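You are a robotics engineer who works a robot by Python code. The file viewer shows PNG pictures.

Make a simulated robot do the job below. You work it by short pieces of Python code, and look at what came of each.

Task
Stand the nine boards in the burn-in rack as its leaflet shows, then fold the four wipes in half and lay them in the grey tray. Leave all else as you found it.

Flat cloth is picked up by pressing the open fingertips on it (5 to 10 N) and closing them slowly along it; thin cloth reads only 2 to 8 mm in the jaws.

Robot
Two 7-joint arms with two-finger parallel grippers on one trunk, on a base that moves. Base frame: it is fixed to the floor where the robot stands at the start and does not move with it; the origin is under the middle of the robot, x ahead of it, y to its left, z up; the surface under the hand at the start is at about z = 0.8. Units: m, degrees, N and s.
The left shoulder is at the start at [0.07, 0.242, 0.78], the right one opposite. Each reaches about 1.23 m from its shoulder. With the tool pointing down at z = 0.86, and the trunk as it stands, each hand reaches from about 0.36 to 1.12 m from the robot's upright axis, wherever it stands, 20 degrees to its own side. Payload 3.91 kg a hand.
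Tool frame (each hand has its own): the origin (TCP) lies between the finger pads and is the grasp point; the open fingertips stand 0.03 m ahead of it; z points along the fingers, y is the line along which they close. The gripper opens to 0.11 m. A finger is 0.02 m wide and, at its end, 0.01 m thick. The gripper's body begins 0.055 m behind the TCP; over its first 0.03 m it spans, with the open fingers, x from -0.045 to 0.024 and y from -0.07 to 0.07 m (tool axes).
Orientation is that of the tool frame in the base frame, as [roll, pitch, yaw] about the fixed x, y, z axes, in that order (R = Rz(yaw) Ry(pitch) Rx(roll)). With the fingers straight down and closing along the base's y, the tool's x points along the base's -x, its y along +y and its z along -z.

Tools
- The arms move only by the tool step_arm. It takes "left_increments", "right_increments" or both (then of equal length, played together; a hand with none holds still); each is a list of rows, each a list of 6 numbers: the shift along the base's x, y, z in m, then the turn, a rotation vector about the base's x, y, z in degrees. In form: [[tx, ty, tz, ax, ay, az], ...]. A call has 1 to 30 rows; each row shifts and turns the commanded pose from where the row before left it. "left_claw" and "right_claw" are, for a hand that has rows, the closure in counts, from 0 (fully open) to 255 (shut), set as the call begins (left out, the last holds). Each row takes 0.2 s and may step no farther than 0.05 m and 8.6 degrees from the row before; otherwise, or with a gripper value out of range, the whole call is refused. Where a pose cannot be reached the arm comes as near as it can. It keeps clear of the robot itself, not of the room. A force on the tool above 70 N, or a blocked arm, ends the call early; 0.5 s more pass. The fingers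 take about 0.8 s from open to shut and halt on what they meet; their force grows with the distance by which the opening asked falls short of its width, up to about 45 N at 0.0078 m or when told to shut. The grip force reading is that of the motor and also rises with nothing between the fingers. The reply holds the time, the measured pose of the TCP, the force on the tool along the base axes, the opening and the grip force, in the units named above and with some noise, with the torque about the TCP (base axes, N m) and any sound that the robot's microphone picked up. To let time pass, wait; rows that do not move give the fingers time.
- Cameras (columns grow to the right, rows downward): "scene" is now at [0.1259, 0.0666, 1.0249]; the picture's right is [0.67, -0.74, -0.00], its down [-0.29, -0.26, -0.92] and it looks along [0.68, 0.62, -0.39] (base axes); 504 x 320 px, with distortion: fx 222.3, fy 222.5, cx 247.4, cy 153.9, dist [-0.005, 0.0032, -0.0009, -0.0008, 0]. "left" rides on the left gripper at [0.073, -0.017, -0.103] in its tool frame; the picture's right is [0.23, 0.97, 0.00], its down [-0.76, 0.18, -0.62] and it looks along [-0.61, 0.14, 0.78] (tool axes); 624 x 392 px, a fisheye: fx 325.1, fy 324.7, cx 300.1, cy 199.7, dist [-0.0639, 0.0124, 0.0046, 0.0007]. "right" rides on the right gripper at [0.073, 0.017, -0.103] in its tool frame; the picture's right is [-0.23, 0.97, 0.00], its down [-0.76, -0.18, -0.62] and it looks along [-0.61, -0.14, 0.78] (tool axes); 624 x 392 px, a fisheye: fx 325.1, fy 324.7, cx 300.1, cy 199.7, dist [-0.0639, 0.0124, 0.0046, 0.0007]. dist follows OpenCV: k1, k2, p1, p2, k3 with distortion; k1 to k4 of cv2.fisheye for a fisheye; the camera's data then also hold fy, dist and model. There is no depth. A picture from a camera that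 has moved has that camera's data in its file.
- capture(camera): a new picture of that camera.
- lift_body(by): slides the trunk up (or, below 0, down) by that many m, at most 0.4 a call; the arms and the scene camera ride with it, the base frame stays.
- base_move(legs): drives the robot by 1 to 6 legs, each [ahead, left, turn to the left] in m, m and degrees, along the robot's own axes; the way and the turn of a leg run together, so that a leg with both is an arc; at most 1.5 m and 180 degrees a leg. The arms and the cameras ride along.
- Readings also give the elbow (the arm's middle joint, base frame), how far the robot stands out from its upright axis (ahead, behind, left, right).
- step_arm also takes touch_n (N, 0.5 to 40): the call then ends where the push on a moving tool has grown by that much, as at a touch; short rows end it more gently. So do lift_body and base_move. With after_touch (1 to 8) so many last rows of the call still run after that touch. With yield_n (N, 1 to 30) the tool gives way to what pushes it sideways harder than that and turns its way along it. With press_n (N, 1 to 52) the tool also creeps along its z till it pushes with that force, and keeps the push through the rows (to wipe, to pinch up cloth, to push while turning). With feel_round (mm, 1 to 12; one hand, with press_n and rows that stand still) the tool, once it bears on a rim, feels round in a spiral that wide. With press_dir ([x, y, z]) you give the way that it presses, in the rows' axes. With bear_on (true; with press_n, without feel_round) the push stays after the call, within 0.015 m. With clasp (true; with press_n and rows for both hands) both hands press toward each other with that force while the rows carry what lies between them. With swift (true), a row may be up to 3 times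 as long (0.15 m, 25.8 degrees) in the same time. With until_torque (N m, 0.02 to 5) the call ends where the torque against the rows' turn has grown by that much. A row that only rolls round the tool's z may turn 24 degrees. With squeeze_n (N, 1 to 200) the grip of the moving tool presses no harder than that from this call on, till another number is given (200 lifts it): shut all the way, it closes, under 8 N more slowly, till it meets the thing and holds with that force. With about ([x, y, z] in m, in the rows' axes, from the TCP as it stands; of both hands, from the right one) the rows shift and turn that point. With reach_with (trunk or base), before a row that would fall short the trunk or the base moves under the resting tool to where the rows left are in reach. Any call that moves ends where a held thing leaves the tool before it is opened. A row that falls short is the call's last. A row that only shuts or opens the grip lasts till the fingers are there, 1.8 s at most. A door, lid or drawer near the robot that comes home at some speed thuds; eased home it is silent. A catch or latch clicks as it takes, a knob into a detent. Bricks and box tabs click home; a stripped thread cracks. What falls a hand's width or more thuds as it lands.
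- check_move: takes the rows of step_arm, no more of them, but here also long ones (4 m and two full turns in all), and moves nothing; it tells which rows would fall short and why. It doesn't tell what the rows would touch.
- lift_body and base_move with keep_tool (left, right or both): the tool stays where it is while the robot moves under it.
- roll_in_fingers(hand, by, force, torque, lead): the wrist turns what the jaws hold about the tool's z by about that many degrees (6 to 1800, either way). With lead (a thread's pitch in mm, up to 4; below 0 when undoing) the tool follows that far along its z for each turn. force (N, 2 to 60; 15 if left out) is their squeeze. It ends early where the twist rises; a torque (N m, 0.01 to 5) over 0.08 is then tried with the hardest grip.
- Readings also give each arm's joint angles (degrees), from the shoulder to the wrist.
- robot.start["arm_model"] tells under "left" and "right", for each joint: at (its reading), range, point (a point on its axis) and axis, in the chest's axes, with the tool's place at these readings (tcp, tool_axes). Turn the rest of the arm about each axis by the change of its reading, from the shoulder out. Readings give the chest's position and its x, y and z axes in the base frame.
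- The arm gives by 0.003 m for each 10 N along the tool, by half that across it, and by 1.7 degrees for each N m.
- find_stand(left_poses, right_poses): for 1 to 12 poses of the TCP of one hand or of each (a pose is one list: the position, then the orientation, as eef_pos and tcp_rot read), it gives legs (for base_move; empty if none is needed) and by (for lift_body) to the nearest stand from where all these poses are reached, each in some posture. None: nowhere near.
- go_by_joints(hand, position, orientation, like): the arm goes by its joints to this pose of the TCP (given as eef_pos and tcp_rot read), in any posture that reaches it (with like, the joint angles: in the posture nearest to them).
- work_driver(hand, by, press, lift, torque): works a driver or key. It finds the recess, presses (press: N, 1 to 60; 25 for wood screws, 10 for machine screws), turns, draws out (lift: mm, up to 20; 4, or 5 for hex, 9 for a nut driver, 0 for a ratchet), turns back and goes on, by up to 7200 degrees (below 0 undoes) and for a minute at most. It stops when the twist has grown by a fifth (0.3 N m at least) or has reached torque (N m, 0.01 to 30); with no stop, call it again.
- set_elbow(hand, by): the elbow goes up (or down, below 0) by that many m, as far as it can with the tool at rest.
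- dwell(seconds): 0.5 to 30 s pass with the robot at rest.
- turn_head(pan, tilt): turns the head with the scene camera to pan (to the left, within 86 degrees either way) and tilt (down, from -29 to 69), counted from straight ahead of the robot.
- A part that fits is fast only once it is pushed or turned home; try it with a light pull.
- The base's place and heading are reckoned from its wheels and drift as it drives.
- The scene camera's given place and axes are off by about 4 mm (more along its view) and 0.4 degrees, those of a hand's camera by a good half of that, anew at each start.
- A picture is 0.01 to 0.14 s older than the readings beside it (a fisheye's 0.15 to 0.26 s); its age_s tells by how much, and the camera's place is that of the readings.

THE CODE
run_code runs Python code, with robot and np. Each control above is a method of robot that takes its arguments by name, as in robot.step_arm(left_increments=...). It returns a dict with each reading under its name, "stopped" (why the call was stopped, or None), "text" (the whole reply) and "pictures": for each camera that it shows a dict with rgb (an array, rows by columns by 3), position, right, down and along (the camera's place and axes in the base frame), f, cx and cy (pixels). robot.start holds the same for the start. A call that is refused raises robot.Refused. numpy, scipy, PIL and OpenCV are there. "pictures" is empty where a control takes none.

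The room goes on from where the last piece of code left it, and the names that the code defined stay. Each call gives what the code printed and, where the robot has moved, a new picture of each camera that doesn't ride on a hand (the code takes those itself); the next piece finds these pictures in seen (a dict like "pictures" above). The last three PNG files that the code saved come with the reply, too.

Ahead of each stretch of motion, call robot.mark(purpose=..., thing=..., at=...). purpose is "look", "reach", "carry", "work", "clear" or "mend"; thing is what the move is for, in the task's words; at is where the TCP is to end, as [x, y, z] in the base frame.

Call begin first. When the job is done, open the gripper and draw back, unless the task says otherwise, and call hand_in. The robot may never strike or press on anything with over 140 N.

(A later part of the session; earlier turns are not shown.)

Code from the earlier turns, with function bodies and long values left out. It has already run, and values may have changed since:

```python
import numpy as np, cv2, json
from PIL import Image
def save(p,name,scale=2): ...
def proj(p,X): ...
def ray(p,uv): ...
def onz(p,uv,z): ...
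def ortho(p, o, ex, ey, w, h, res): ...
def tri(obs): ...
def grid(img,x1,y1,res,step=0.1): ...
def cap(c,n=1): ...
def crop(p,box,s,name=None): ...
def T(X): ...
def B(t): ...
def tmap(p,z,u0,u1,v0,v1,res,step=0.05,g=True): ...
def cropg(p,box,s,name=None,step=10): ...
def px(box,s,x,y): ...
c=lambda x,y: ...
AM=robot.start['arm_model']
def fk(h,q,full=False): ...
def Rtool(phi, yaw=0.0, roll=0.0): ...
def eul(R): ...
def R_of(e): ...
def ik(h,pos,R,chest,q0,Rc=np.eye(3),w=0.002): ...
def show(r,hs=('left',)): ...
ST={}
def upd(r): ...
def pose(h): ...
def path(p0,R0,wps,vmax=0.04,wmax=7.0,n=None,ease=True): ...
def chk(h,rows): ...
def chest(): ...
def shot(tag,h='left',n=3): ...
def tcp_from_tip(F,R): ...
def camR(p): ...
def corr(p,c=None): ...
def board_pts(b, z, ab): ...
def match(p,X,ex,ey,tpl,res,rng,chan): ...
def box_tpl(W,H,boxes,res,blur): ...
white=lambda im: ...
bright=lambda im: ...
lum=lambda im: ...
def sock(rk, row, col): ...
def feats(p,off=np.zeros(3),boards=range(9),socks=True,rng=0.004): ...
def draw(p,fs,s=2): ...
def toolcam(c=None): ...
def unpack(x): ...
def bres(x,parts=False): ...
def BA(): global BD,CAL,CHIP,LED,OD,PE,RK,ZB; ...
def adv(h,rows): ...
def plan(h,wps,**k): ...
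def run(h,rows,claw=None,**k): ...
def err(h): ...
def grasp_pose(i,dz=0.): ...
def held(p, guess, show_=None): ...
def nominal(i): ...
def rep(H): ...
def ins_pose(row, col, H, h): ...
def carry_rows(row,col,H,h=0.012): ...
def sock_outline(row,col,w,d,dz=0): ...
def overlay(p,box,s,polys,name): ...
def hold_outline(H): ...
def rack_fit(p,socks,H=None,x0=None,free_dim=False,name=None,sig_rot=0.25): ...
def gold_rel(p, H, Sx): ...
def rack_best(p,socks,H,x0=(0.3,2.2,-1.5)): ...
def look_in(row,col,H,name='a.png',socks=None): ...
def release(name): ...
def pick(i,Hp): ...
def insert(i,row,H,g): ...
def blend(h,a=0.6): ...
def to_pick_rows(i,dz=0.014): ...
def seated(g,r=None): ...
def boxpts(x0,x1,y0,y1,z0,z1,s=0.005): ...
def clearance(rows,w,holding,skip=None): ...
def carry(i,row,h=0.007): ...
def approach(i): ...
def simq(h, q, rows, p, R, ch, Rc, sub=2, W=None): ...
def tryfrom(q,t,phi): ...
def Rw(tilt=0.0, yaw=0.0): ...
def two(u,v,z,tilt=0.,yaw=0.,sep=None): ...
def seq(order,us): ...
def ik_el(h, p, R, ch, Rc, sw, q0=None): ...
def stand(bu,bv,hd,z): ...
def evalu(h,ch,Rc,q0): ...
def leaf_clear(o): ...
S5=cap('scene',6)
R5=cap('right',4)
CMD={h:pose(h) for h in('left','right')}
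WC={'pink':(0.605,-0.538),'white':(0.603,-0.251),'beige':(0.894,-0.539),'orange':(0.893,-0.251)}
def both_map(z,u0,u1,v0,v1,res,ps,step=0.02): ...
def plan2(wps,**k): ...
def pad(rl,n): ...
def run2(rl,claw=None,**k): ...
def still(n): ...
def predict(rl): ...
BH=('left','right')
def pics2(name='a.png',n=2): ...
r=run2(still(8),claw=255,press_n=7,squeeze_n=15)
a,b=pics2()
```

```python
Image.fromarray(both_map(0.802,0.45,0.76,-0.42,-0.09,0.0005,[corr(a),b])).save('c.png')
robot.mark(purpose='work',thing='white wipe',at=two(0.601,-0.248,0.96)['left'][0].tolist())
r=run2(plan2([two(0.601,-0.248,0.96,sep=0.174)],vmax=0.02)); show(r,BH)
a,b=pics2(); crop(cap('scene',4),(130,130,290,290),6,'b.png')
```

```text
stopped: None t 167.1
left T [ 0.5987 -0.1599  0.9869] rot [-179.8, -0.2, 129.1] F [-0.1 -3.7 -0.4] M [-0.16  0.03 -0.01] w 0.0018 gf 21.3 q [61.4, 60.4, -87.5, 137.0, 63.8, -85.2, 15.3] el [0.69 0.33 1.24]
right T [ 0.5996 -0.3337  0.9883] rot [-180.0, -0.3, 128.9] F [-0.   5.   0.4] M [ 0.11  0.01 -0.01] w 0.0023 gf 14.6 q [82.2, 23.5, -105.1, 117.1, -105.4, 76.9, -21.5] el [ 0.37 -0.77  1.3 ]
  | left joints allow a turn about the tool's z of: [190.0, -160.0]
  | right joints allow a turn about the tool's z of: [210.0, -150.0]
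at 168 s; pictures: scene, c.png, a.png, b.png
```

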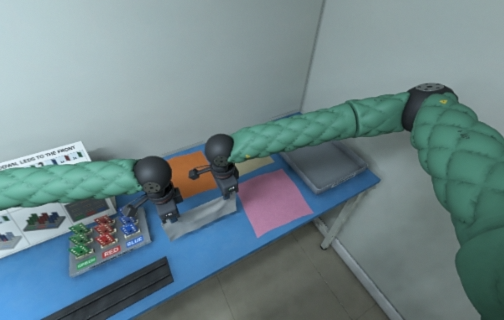

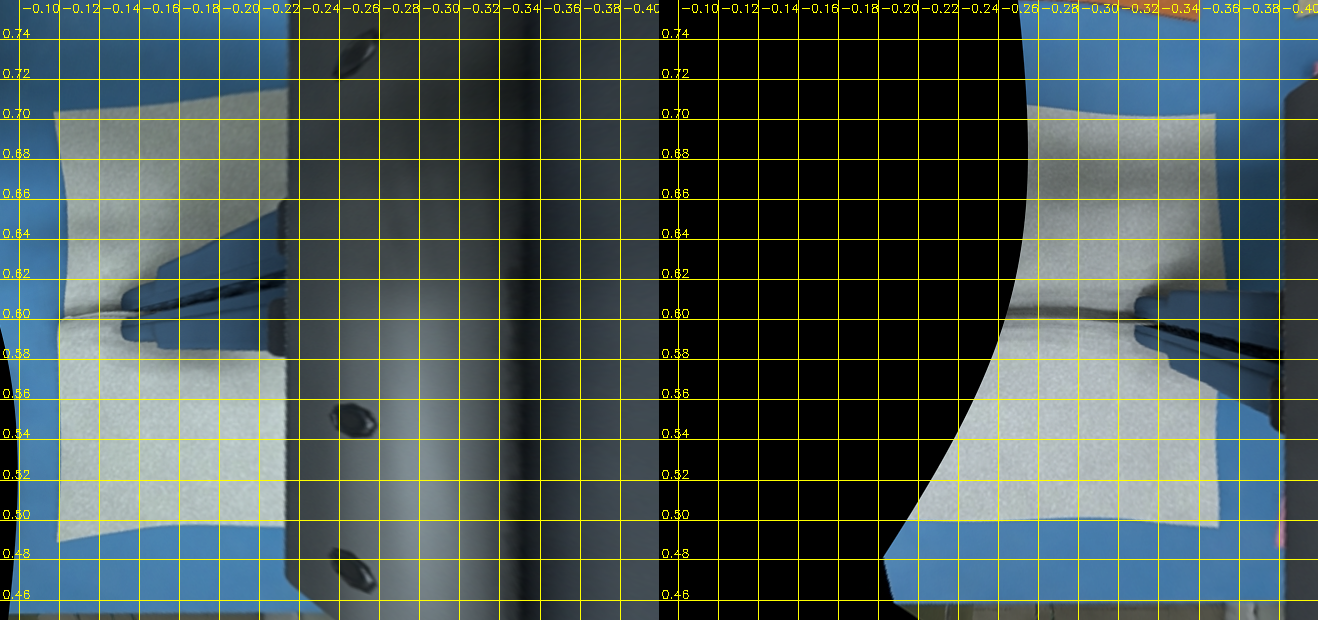

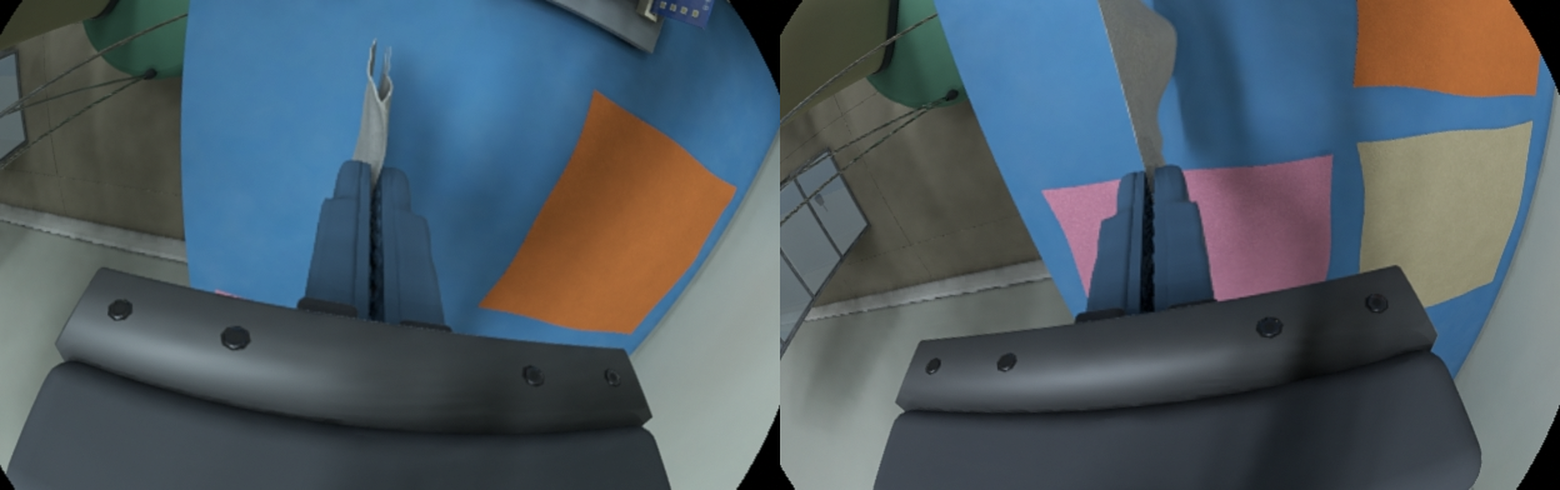

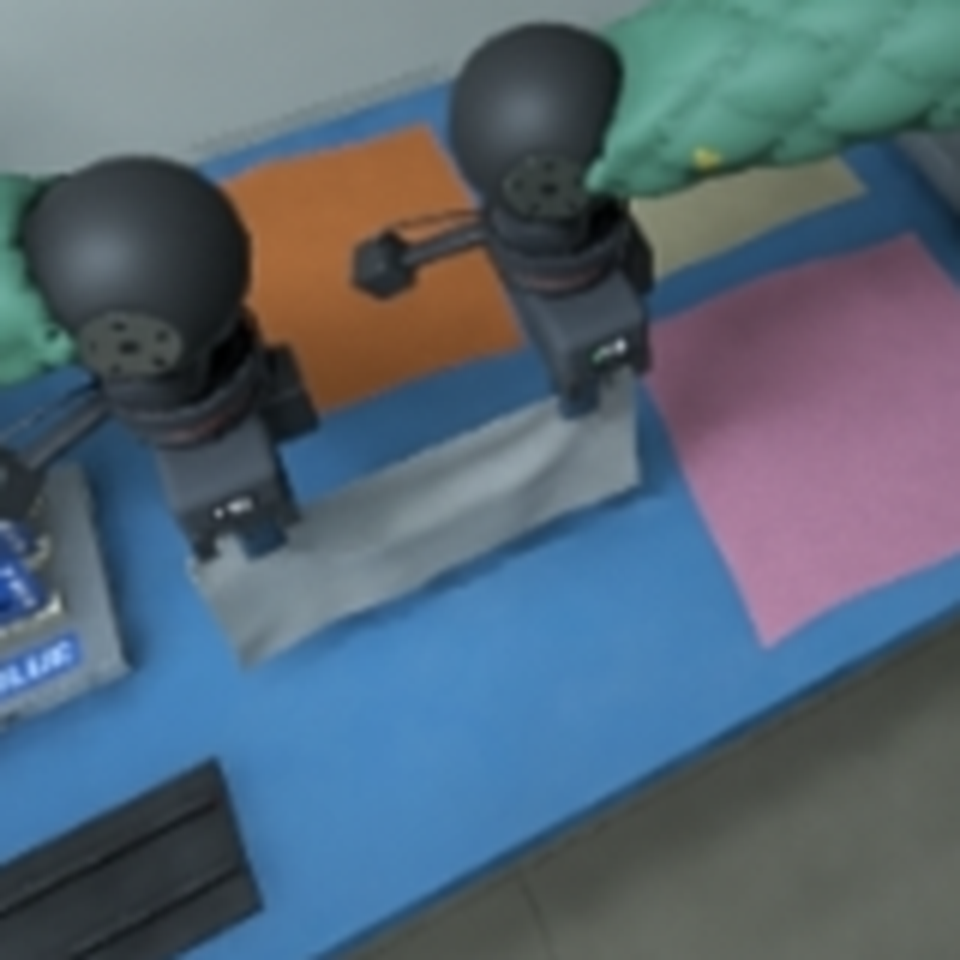

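```python
blend('left',0.5);blend('right',0.5)
rl=plan2([two(0.62,-0.36,0.98,sep=0.169),two(0.79,-0.85,0.975,sep=0.169)],vmax=0.04); predict(rl)
robot.mark(purpose='carry',thing='white wipe',at=two(0.70,-0.853,0.815,25,sep=0.169)['left'][0].tolist())
r=run2(pad(rl,2)); show(r,BH)
a,b=pics2(); crop(cap('scene',4),(230,70,400,210),6,'b.png')
Image.fromarray(both_map(0.84,0.5,0.88,-1.06,-0.66,0.00055,[corr(a),b])).save('c.png')
```

```text
left 18 err 0.000 marg [ 95.  15.  60.   8.  91.  24. 154.] elbow vmin -0.29 zmin 1.20 end [ 0.65 -0.29  1.25]
right 18 err 0.000 marg [84. 47. 42. 28. 59. 38. 74.] elbow vmin -0.87 zmin 1.30 end [ 0.32 -0.83  1.32]
every row is in reach
stopped: None t 172.2
left T [ 0.7892 -0.7678  1.0009] rot [-179.9, -0.6, 129.5] F [ 0.  -0.4  0.2] M [0.   0.05 0.02] w 0.0018 gf 20.8 q [75.0, -6.5, -82.2, 45.5, 72.3, -86.1, -10.0] el [ 0.65 -0.27  1.25]
right T [ 0.789  -0.938   1.0019] rot [180.0, -0.3, 129.1] F [ 0.3  0.4 -0.1] M [-0.04  0.   -0.01] w 0.0023 gf 13.6 q [83.6, 33.7, -99.5, 54.6, -87.0, 75.6, -96.9] el [ 0.3  -0.83  1.33]
  | left joints allow a turn about the tool's z of: [160.0, -190.0]
  | right joints allow a turn about the tool's z of: [270.0, -70.0]
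at 172 s; pictures: scene, a.png, b.png, c.png
```

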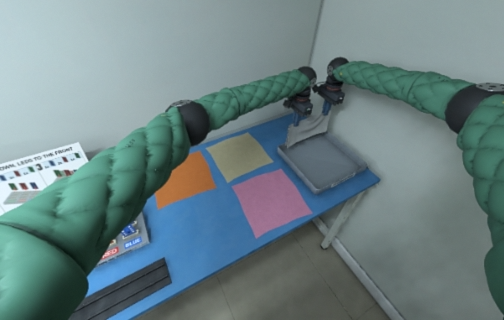

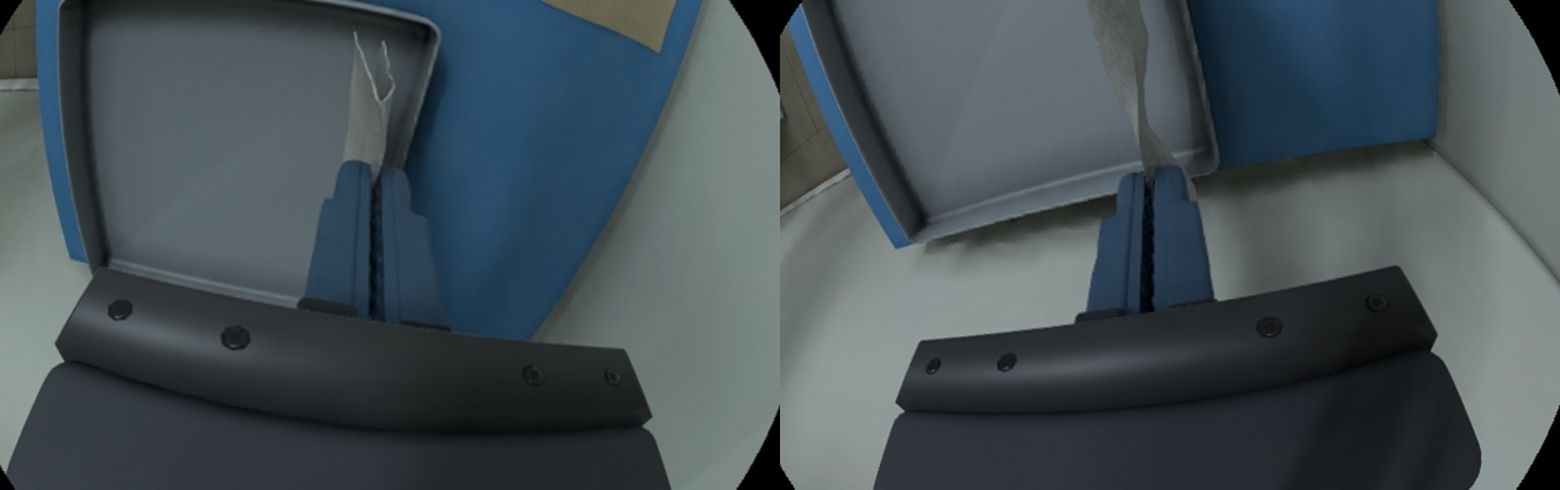

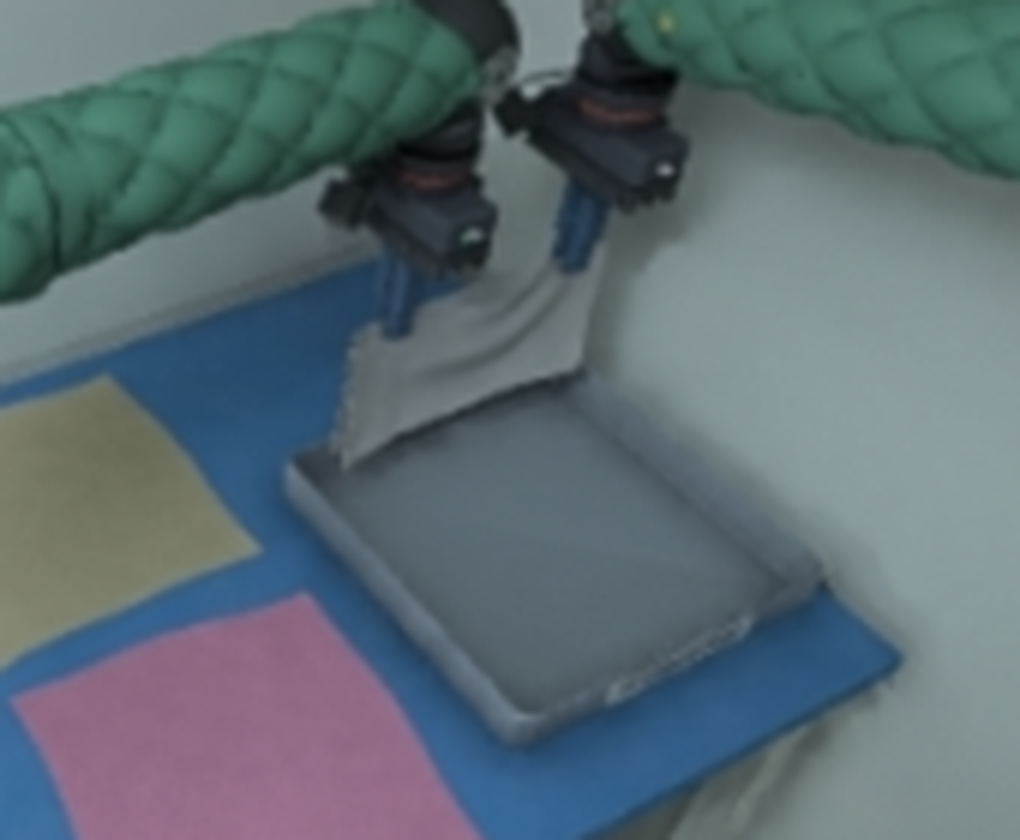

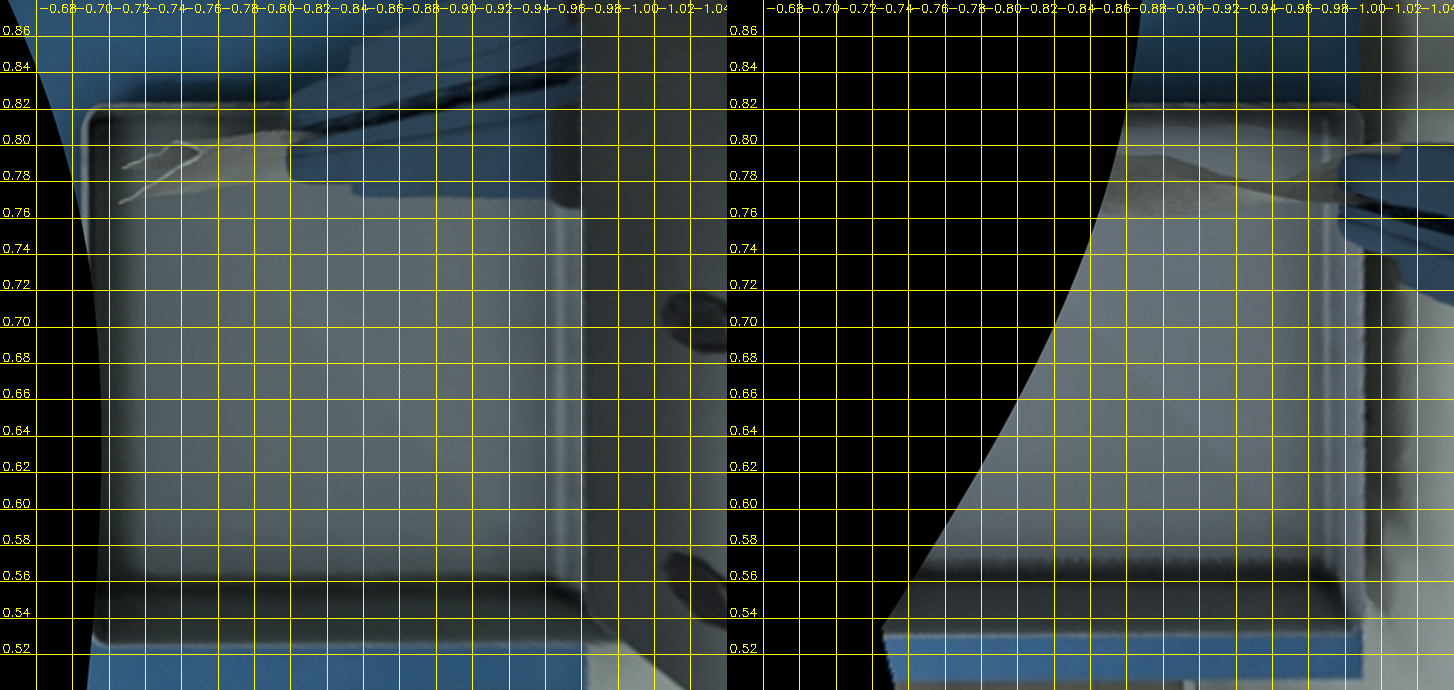

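```python
blend('left',0.8);blend('right',0.8)
def lay_rows(u0,v,zf,sep,tilt=30,yaw=0):
    return plan2([two(u0+0.008,v,zf+0.128,0,yaw,sep),two(u0-0.004,v,zf+0.100,tilt*0.15,yaw,sep),two(u0-0.034,v,zf+0.068,tilt*0.45,yaw,sep),two(u0-0.065,v,zf+0.04,tilt*0.75,yaw,sep),two(u0-0.097,v,zf+0.015,tilt,yaw,sep)],vmax=0.014,wmax=5)
rl=lay_rows(0.803,-0.856,0.804,0.170); predict(rl)
r=run2(rl); show(r,BH)
a,b=pics2(); crop(cap('scene',4),(260,100,380,210),8,'b.png')
```

```text
left 18 err 0.000 marg [ 95.  13.  46.  34.  92.  30. 156.] elbow vmin -0.31 zmin 1.18 end [ 0.62 -0.3   1.18]
right 18 err 0.000 marg [87. 52. 47. 44. 67. 39. 71.] elbow vmin -0.89 zmin 1.23 end [ 0.15 -0.89  1.23]
every row is in reach
stopped: None t 177.0
left T [ 0.6906 -0.7685  0.8464] rot [150.0, 0.1, 129.0] F [0.  0.4 0. ] M [ 0.03  0.02 -0.03] w 0.0018 gf 21.0 q [69.0, -9.6, -102.3, 55.8, 45.9, -77.6, 16.2] el [ 0.62 -0.29  1.19]
right T [ 0.6921 -0.9411  0.8475] rot [149.8, -0.1, 129.2] F [-1.5 -0.4 -0.2] M [-0.03 -0.    0.02] w 0.0023 gf 14.2 q [69.0, 49.9, -97.0, 73.9, -96.6, 33.7, -92.2] el [ 0.14 -0.88  1.24]
  | left joints allow a turn about the tool's z of: [190.0, -180.0]
  | right joints allow a turn about the tool's z of: [270.0, -70.0]
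at 177 s; pictures: scene, a.png, b.png
```

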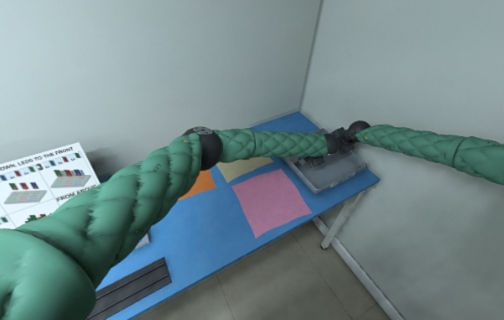

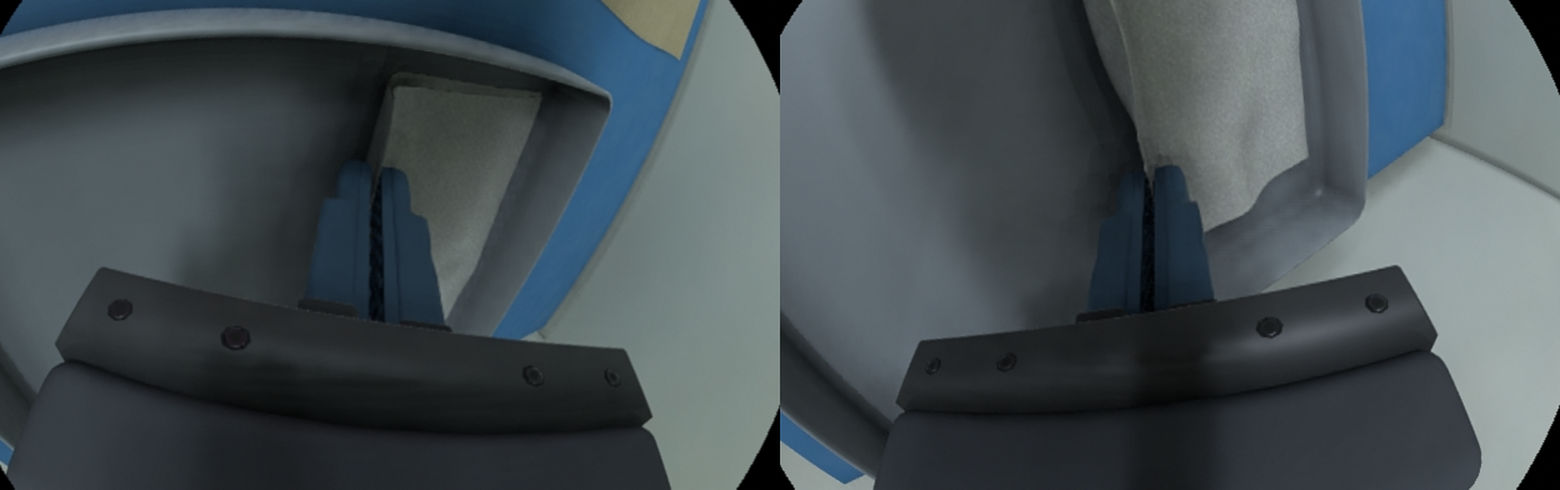

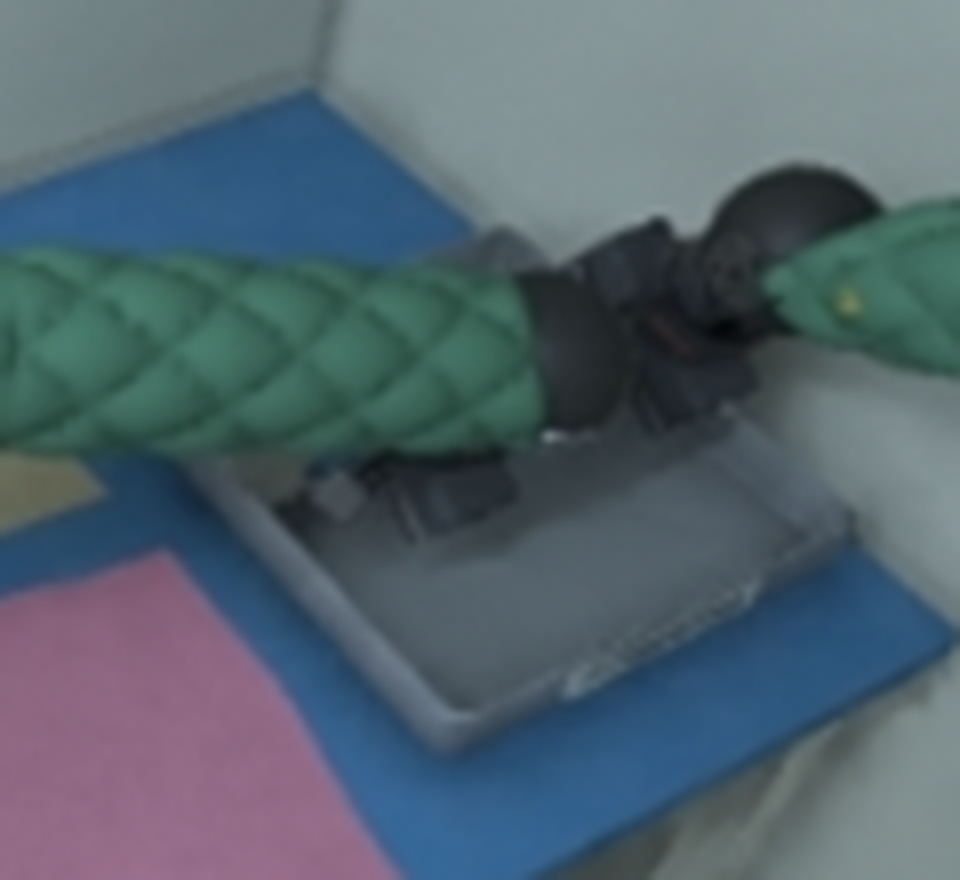

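```python
def gam(im,g=0.65): return (255*(im/255.)**g).astype(np.uint8)
a=cap('left',4);b=cap('right',4)
Image.fromarray(gam(both_map(0.807,0.62,0.86,-1.03,-0.69,0.00045,[corr(a),b]))).save('c.png')
Image.fromarray(gam(np.hstack([np.array(crop(a,(260,30,480,290),3)),np.array(crop(b,(220,0,480,260),3))]))).save('a.png')
```

```text
at 177 s; pictures: c.png, a.png
```

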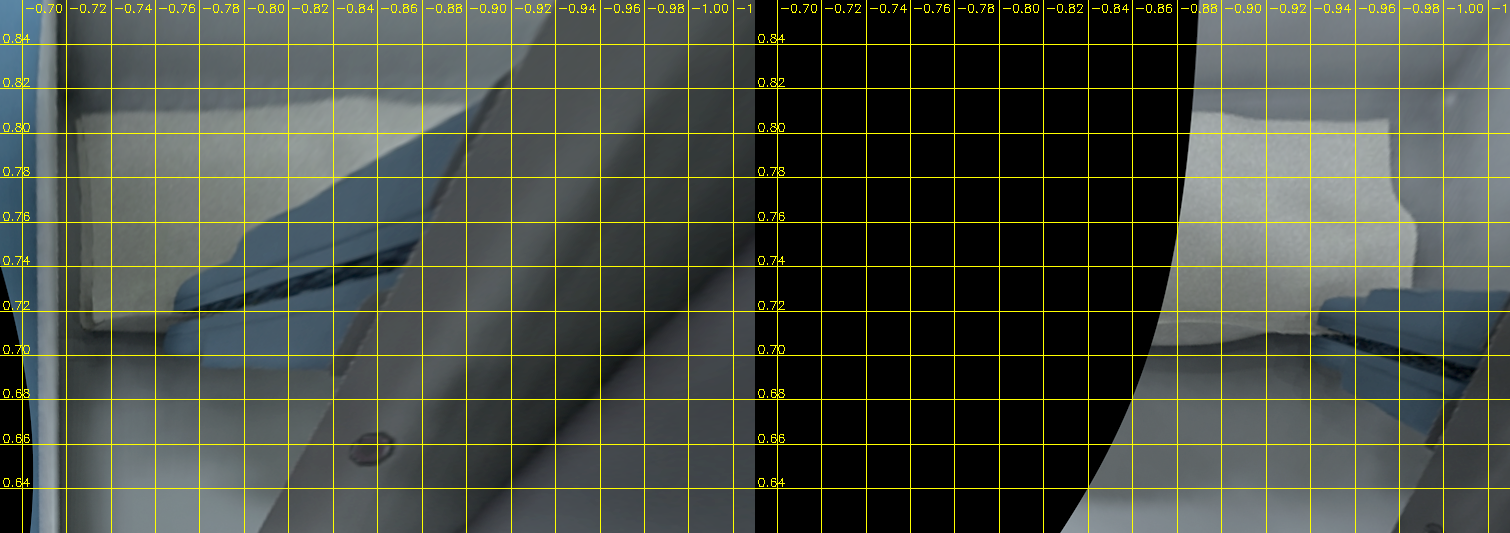

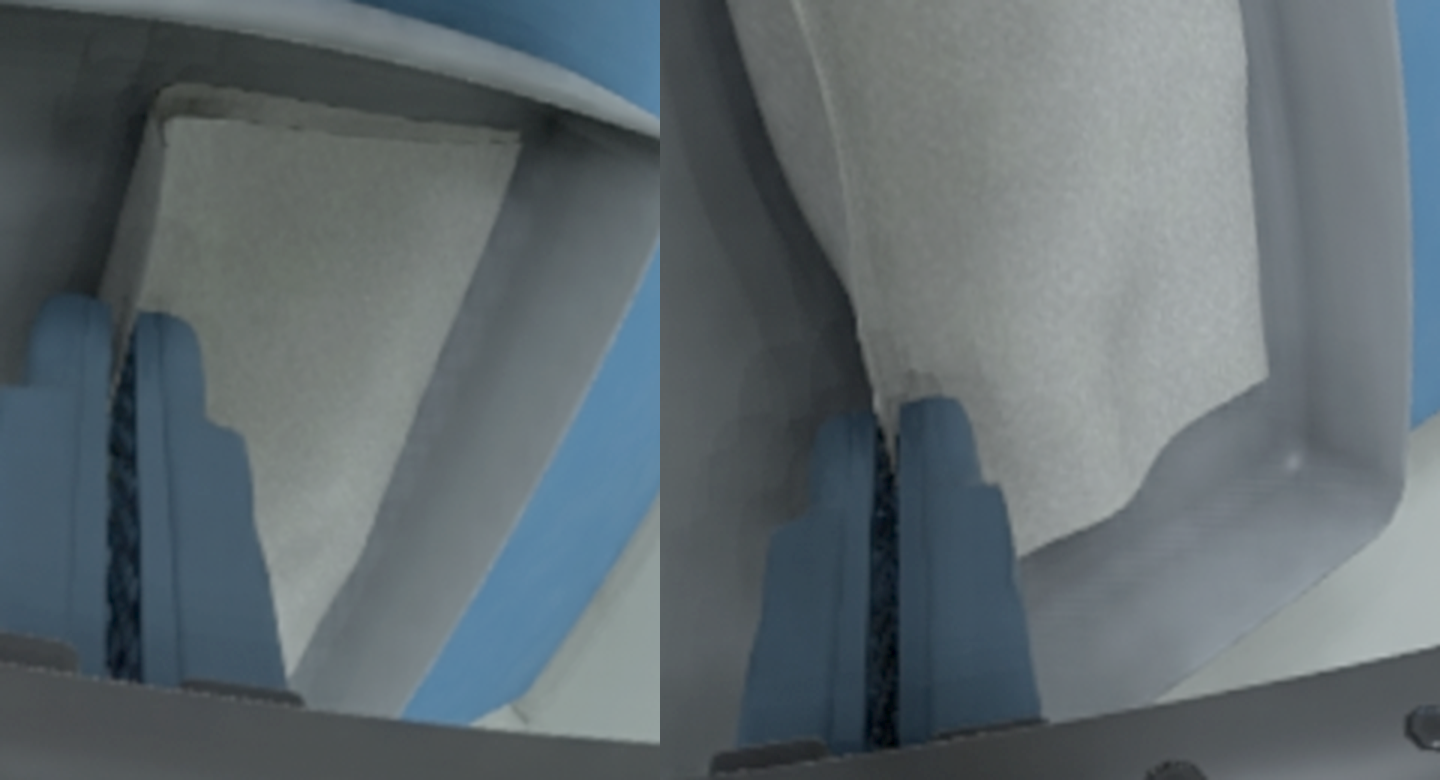

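```python
r=run2(plan2([two(0.694,-0.856,0.818,30,sep=0.170)],n=2))
robot.mark(purpose='clear',thing='white wipe',at=two(0.65,-0.85,0.90,20)['left'][0].tolist())
r=run2(still(1),claw=212); show(r,BH)
rl=plan2([two(0.672,-0.855,0.828,30,sep=0.171),two(0.655,-0.84,0.875,24,sep=0.174),two(0.64,-0.77,0.92,12)],vmax=0.025); predict(rl)
r=run2(pad(rl,1)); show(r,BH)
a,b=pics2(); crop(cap('scene',4),(260,100,380,210),8,'b.png')
Image.fromarray(gam(both_map(0.807,0.62,0.86,-1.03,-0.69,0.00045,[corr(a),b]))).save('c.png')
```

```text
stopped: None t 178.7
left T [ 0.68   -0.7675  0.844 ] rot [150.0, -0.2, 129.1] F [0.3 0.5 0.1] M [-0.01 -0.02 -0.02] w 0.0188 gf 0.2 q [68.7, -9.7, -102.3, 56.8, 45.6, -78.4, 17.0] el [ 0.62 -0.29  1.19]
right T [ 0.6789 -0.9402  0.8448] rot [150.0, 0.0, 129.1] F [ 1.2 -0.4 -0.3] M [-0.    0.01  0.02] w 0.019 gf 0.0 q [68.8, 51.1, -97.1, 75.5, -97.5, 33.5, -91.3] el [ 0.13 -0.88  1.25]
  | left joints allow a turn about the tool's z of: [190.0, -180.0]
  | right joints allow a turn about the tool's z of: [270.0, -70.0]
left 9 err 0.000 marg [ 99.  13.  45.  55. 104.  28. 153.] elbow vmin -0.30 zmin 1.18 end [ 0.7 -0.2  1.2]
right 9 err 0.000 marg [91. 75. 46. 53. 64. 56. 81.] elbow vmin -0.91 zmin 1.24 end [ 0.13 -0.91  1.3 ]
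every row is in reach
stopped: None t 181.2
left T [ 0.6344 -0.6798  0.95  ] rot [167.8, 0.0, 129.0] F [-0.1  0.3 -0.5] M [-0.02  0.    0.01] w 0.0188 gf 0.0 q [71.7, 4.1, -92.5, 82.1, 60.1, -87.2, 18.2] el [ 0.7  -0.19  1.21]
right T [ 0.6342 -0.8566  0.952 ] rot [167.8, 0.3, 128.9] F [-1.   0.3  1.2] M [ 0.04 -0.02  0.02] w 0.019 gf 0.1 q [79.5, 54.6, -100.5, 92.2, -100.8, 59.1, -77.1] el [ 0.11 -0.9   1.31]
  | left joints allow a turn about the tool's z of: [190.0, -190.0]
  | right joints allow a turn about the tool's z of: [250.0, -90.0]
at 181 s; pictures: scene, a.png, b.png, c.png
```

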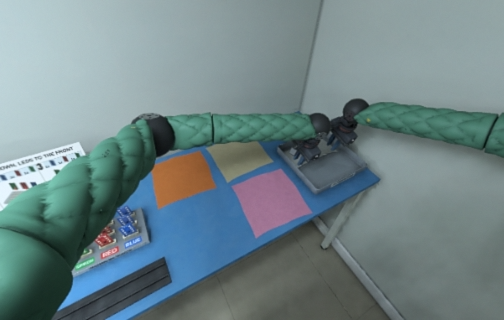

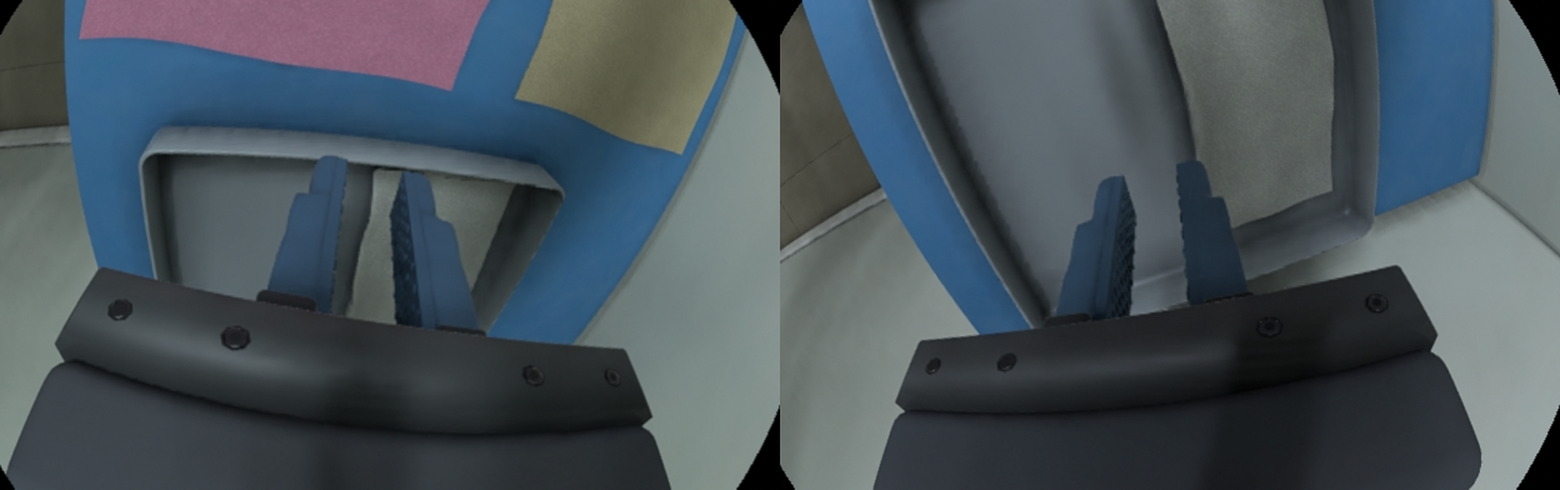

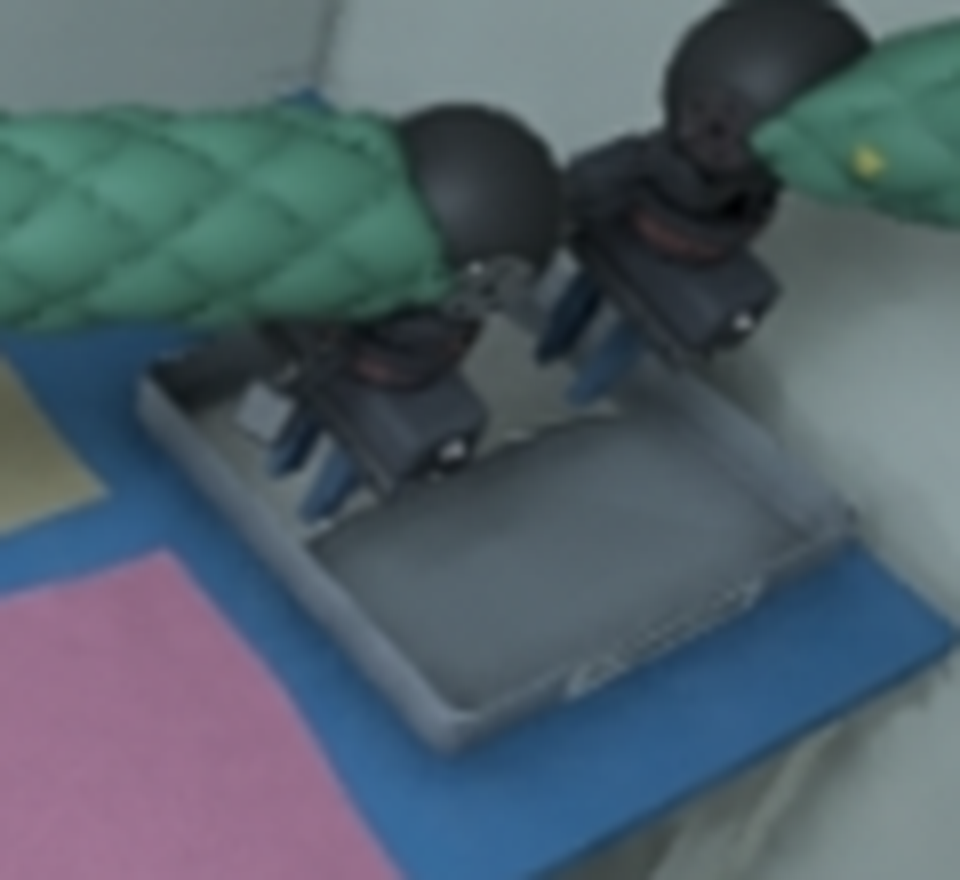

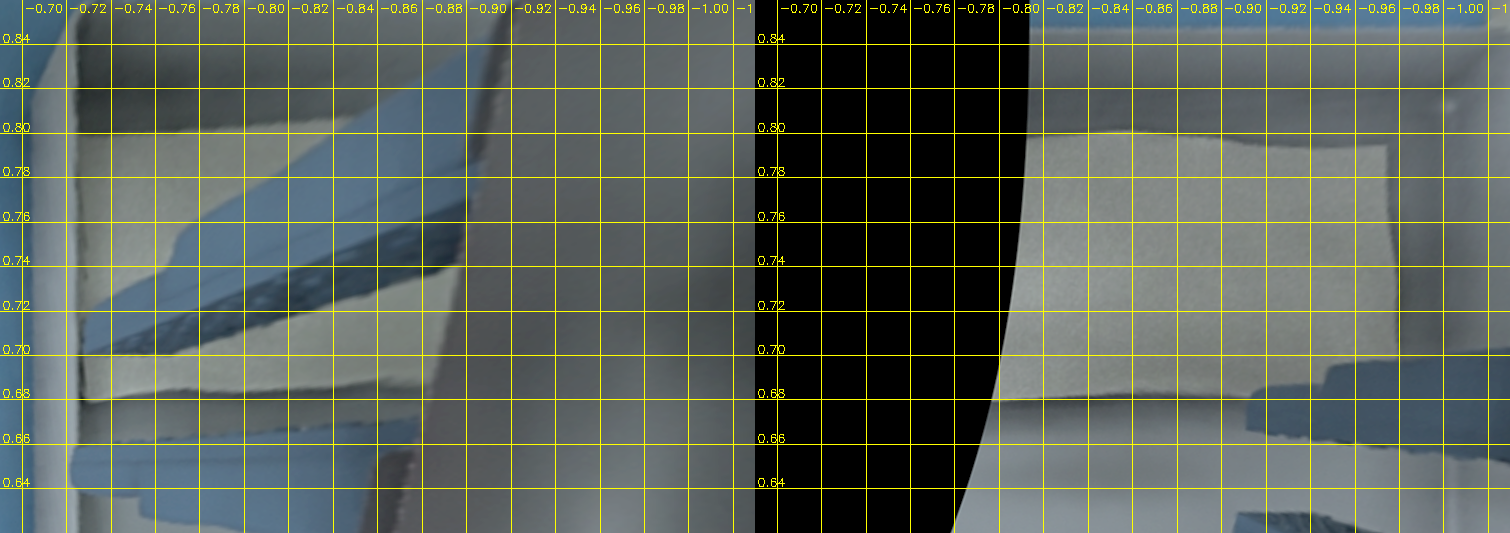

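```python
def lay_wps(ue,v,zf,sep,dirn,tilt=30,yaw=0):
    # ue: where the fingertips end; dirn -1: fold drawn toward the robot, +1: away from it
    t=-dirn*tilt
    return [two(ue-dirn*0.108,v,zf+0.128,0,yaw,sep),two(ue-dirn*0.097,v,zf+0.100,t*0.15,yaw,sep),two(ue-dirn*0.067,v,zf+0.068,t*0.45,yaw,sep),two(ue-dirn*0.035,v,zf+0.04,t*0.75,yaw,sep),two(ue,v,zf+0.015,t,yaw,sep)]
def sim_long(wps):
    ch,Rc=chest()
    for h in BH:
        pts=[CMD[h]]+[w[h] for w in wps]; rows=np.vstack([path(*a,[b],ease=False,vmax=0.04) for a,b in zip(pts[:-1],pts[1:])])
        o=simq(h,ST[h+'_joint angles'],rows,*CMD[h],ch,Rc); Q=np.array([a[0] for a in o]); E=np.array([a[1] for a in o]); rg=np.array(AM[h]['range'])
        print(h,'err %.3f'%max(a[3] for a in o),'marg',np.minimum(Q-rg[:,0],rg[:,1]-Q).min(0).round(),'elbow vmin %.3f zmin %.2f'%(E[:,1].min(),E[:,2].min()),'leaflet %.2f'%leaf_clear(o))
for dirn,ue in((1,0.657),(-1,0.575)):
    sim_long([two(0.605,-0.535,0.86),two(0.605,-0.535,0.80),two(0.605,-0.535,0.97),two(ue-dirn*0.1,-0.855,0.975)]+lay_wps(ue,-0.857,0.804,0.17,dirn))
# outline of the pink wipe from the right camera's overview
def outline(p,c,col,z=0.802):
    res=0.001; im=tmap(p,z,c[0]-0.16,c[0]+0.16,c[1]-0.15,c[1]+0.15,res,g=False).astype(np.float32)
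    ref=np.median(im[140:180,130:170].reshape(-1,3),0); ch_=lambda x:x/(x.sum(-1,keepdims=True)+1e-6)
    bg=ch_(np.array([55,100,150.])); m=np.linalg.norm(ch_(im)-ch_(ref),axis=-1)<np.linalg.norm(ch_(im)-bg,axis=-1); m&=im.sum(-1)>30
    n,lab=cv2.connectedComponents(m.astype(np.uint8)); m=lab==lab[160,150]
    uu=c[0]+0.16-np.arange(m.shape[0])*res; vv=c[1]+0.15-np.arange(m.shape[1])*res
    row=m[150:170].mean(0)>.5; vl,vr=vv[row].max(),vv[row].min(); vc=(vl+vr)/2; out=[]
    for v_ in(vc+0.088,vc,vc-0.088):
        cc=m[:,abs(vv-v_)<0.015].mean(1)>.5; out.append((uu[cc].min(),uu[cc].max()))
    print(col,'v',round(vl,3),round(vr,3),'centre',round(vc,4),'u',np.round(out,3).tolist(),'mid',np.mean(out,1).round(4))
for nm in WC: outline(R5,WC[nm],nm); outline(S5,np.array(WC[nm])+[0.011,0.015],nm+' scene')
```

```text
left err 0.000 marg [ 97.   6.  52.  20.  74.  26. 146.] elbow vmin -0.342 zmin 1.14 leaflet 0.21
right err 0.000 marg [86. 50. 39. 34. 54. 23. 69.] elbow vmin -0.924 zmin 1.23 leaflet 0.73
left err 0.000 marg [ 96.  10.  41.  31.  90.  26. 145.] elbow vmin -0.321 zmin 1.14 leaflet 0.21
right err 0.000 marg [86. 64. 40. 34. 54. 39. 80.] elbow vmin -0.914 zmin 1.24 leaflet 0.73
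pink v -0.414 -0.669 centre -0.5415 u [[0.527, 0.734], [0.482, 0.735], [0.472, 0.721]] mid [0.6305 0.6085 0.5965]
pink scene v -0.398 -0.656 centre -0.527 u [[0.495, 0.745], [0.488, 0.746], [0.479, 0.732]] mid [0.62   0.617  0.6055]
white v -0.101 -0.4 centre -0.2505 u [[0.444, 0.763], [0.444, 0.763], [0.444, 0.763]] mid [0.6035 0.6035 0.6035]
white scene v -0.109 -0.365 centre -0.237 u [[0.486, 0.737], [0.487, 0.745], [0.487, 0.739]] mid [0.6115 0.616  0.613 ]
beige v -0.413 -0.666 centre -0.5395 u [[0.767, 1.012], [0.77, 1.022], [0.771, 1.017]] mid [0.8895 0.896  0.894 ]
beige scene v -0.398 -0.653 centre -0.5255 u [[0.777, 1.029], [0.78, 1.039], [0.782, 1.034]] mid [0.903  0.9095 0.908 ]
orange v -0.127 -0.378 centre -0.2525 u [[0.775, 1.018], [0.77, 1.02], [0.762, 1.008]] mid [0.8965 0.895  0.885 ]
orange scene v -0.144 -0.362 centre -0.253 u [[0.785, 0.972], [0.78, 0.93], [0.772, 1.023]] mid [0.8785 0.855  0.8975]
at 181 s; pictures: none, as the robot has not moved
```

```python
WP={'pink':(0.603,-0.538,-4.0),'beige':(0.892,-0.536,1.7),'orange':(0.890,-0.249,-3.3)}
def reach_wipe(nm,via=()):
    u,v,yw=WP[nm]; blend('left',0.6); blend('right',0.6)
    rl=plan2(list(via)+[two(u,v-0.015,0.855,0,yw),two(u,v,0.809,0,yw)],vmax=0.04); predict(rl)
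    robot.mark(purpose='reach',thing=nm+' wipe',at=two(u,v,0.802,0,yw)['left'][0].tolist())
    r=run2(pad(rl,1),claw=142); show(r,BH); assert not r['stopped']
    a,b=pics2(); Image.fromarray(both_map(0.802,u-0.155,u+0.155,v-0.165,v+0.165,0.0005,[corr(a),b])).save('c.png')
reach_wipe('pink',[two(0.615,-0.63,0.91,4,-3)])
```

```text
left 10 err 0.000 marg [ 99.  29.  52.  39.  99.  28. 154.] elbow vmin -0.18 zmin 1.14 end [0.73 0.02 1.14]
right 10 err 0.000 marg [90. 65. 41. 40. 54. 46. 97.] elbow vmin -0.91 zmin 1.24 end [ 0.22 -0.87  1.24]
every row is in reach
stopped: None t 184.3
left T [ 0.61   -0.4482  0.8406] rot [179.8, 0.1, 125.1] F [ 0.2  0.5 -1. ] M [-0.03 -0.02 -0.01] w 0.0488 gf 0.1 q [62.0, 26.2, -95.2, 103.6, 60.2, -79.4, 15.3] el [0.73 0.03 1.14]
right T [ 0.5964 -0.6266  0.8393] rot [-179.9, -0.2, 125.6] F [ 0.1 -0.3  0.5] M [0.02 0.01 0.  ] w 0.0491 gf 0.1 q [73.6, 43.0, -107.0, 102.1, -109.5, 65.5, -49.1] el [ 0.21 -0.86  1.25]
  | left joints allow a turn about the tool's z of: [200.0, -210.0]
  | right joints allow a turn about the tool's z of: [230.0, -120.0]
at 184 s; pictures: scene, a.png, c.png
```

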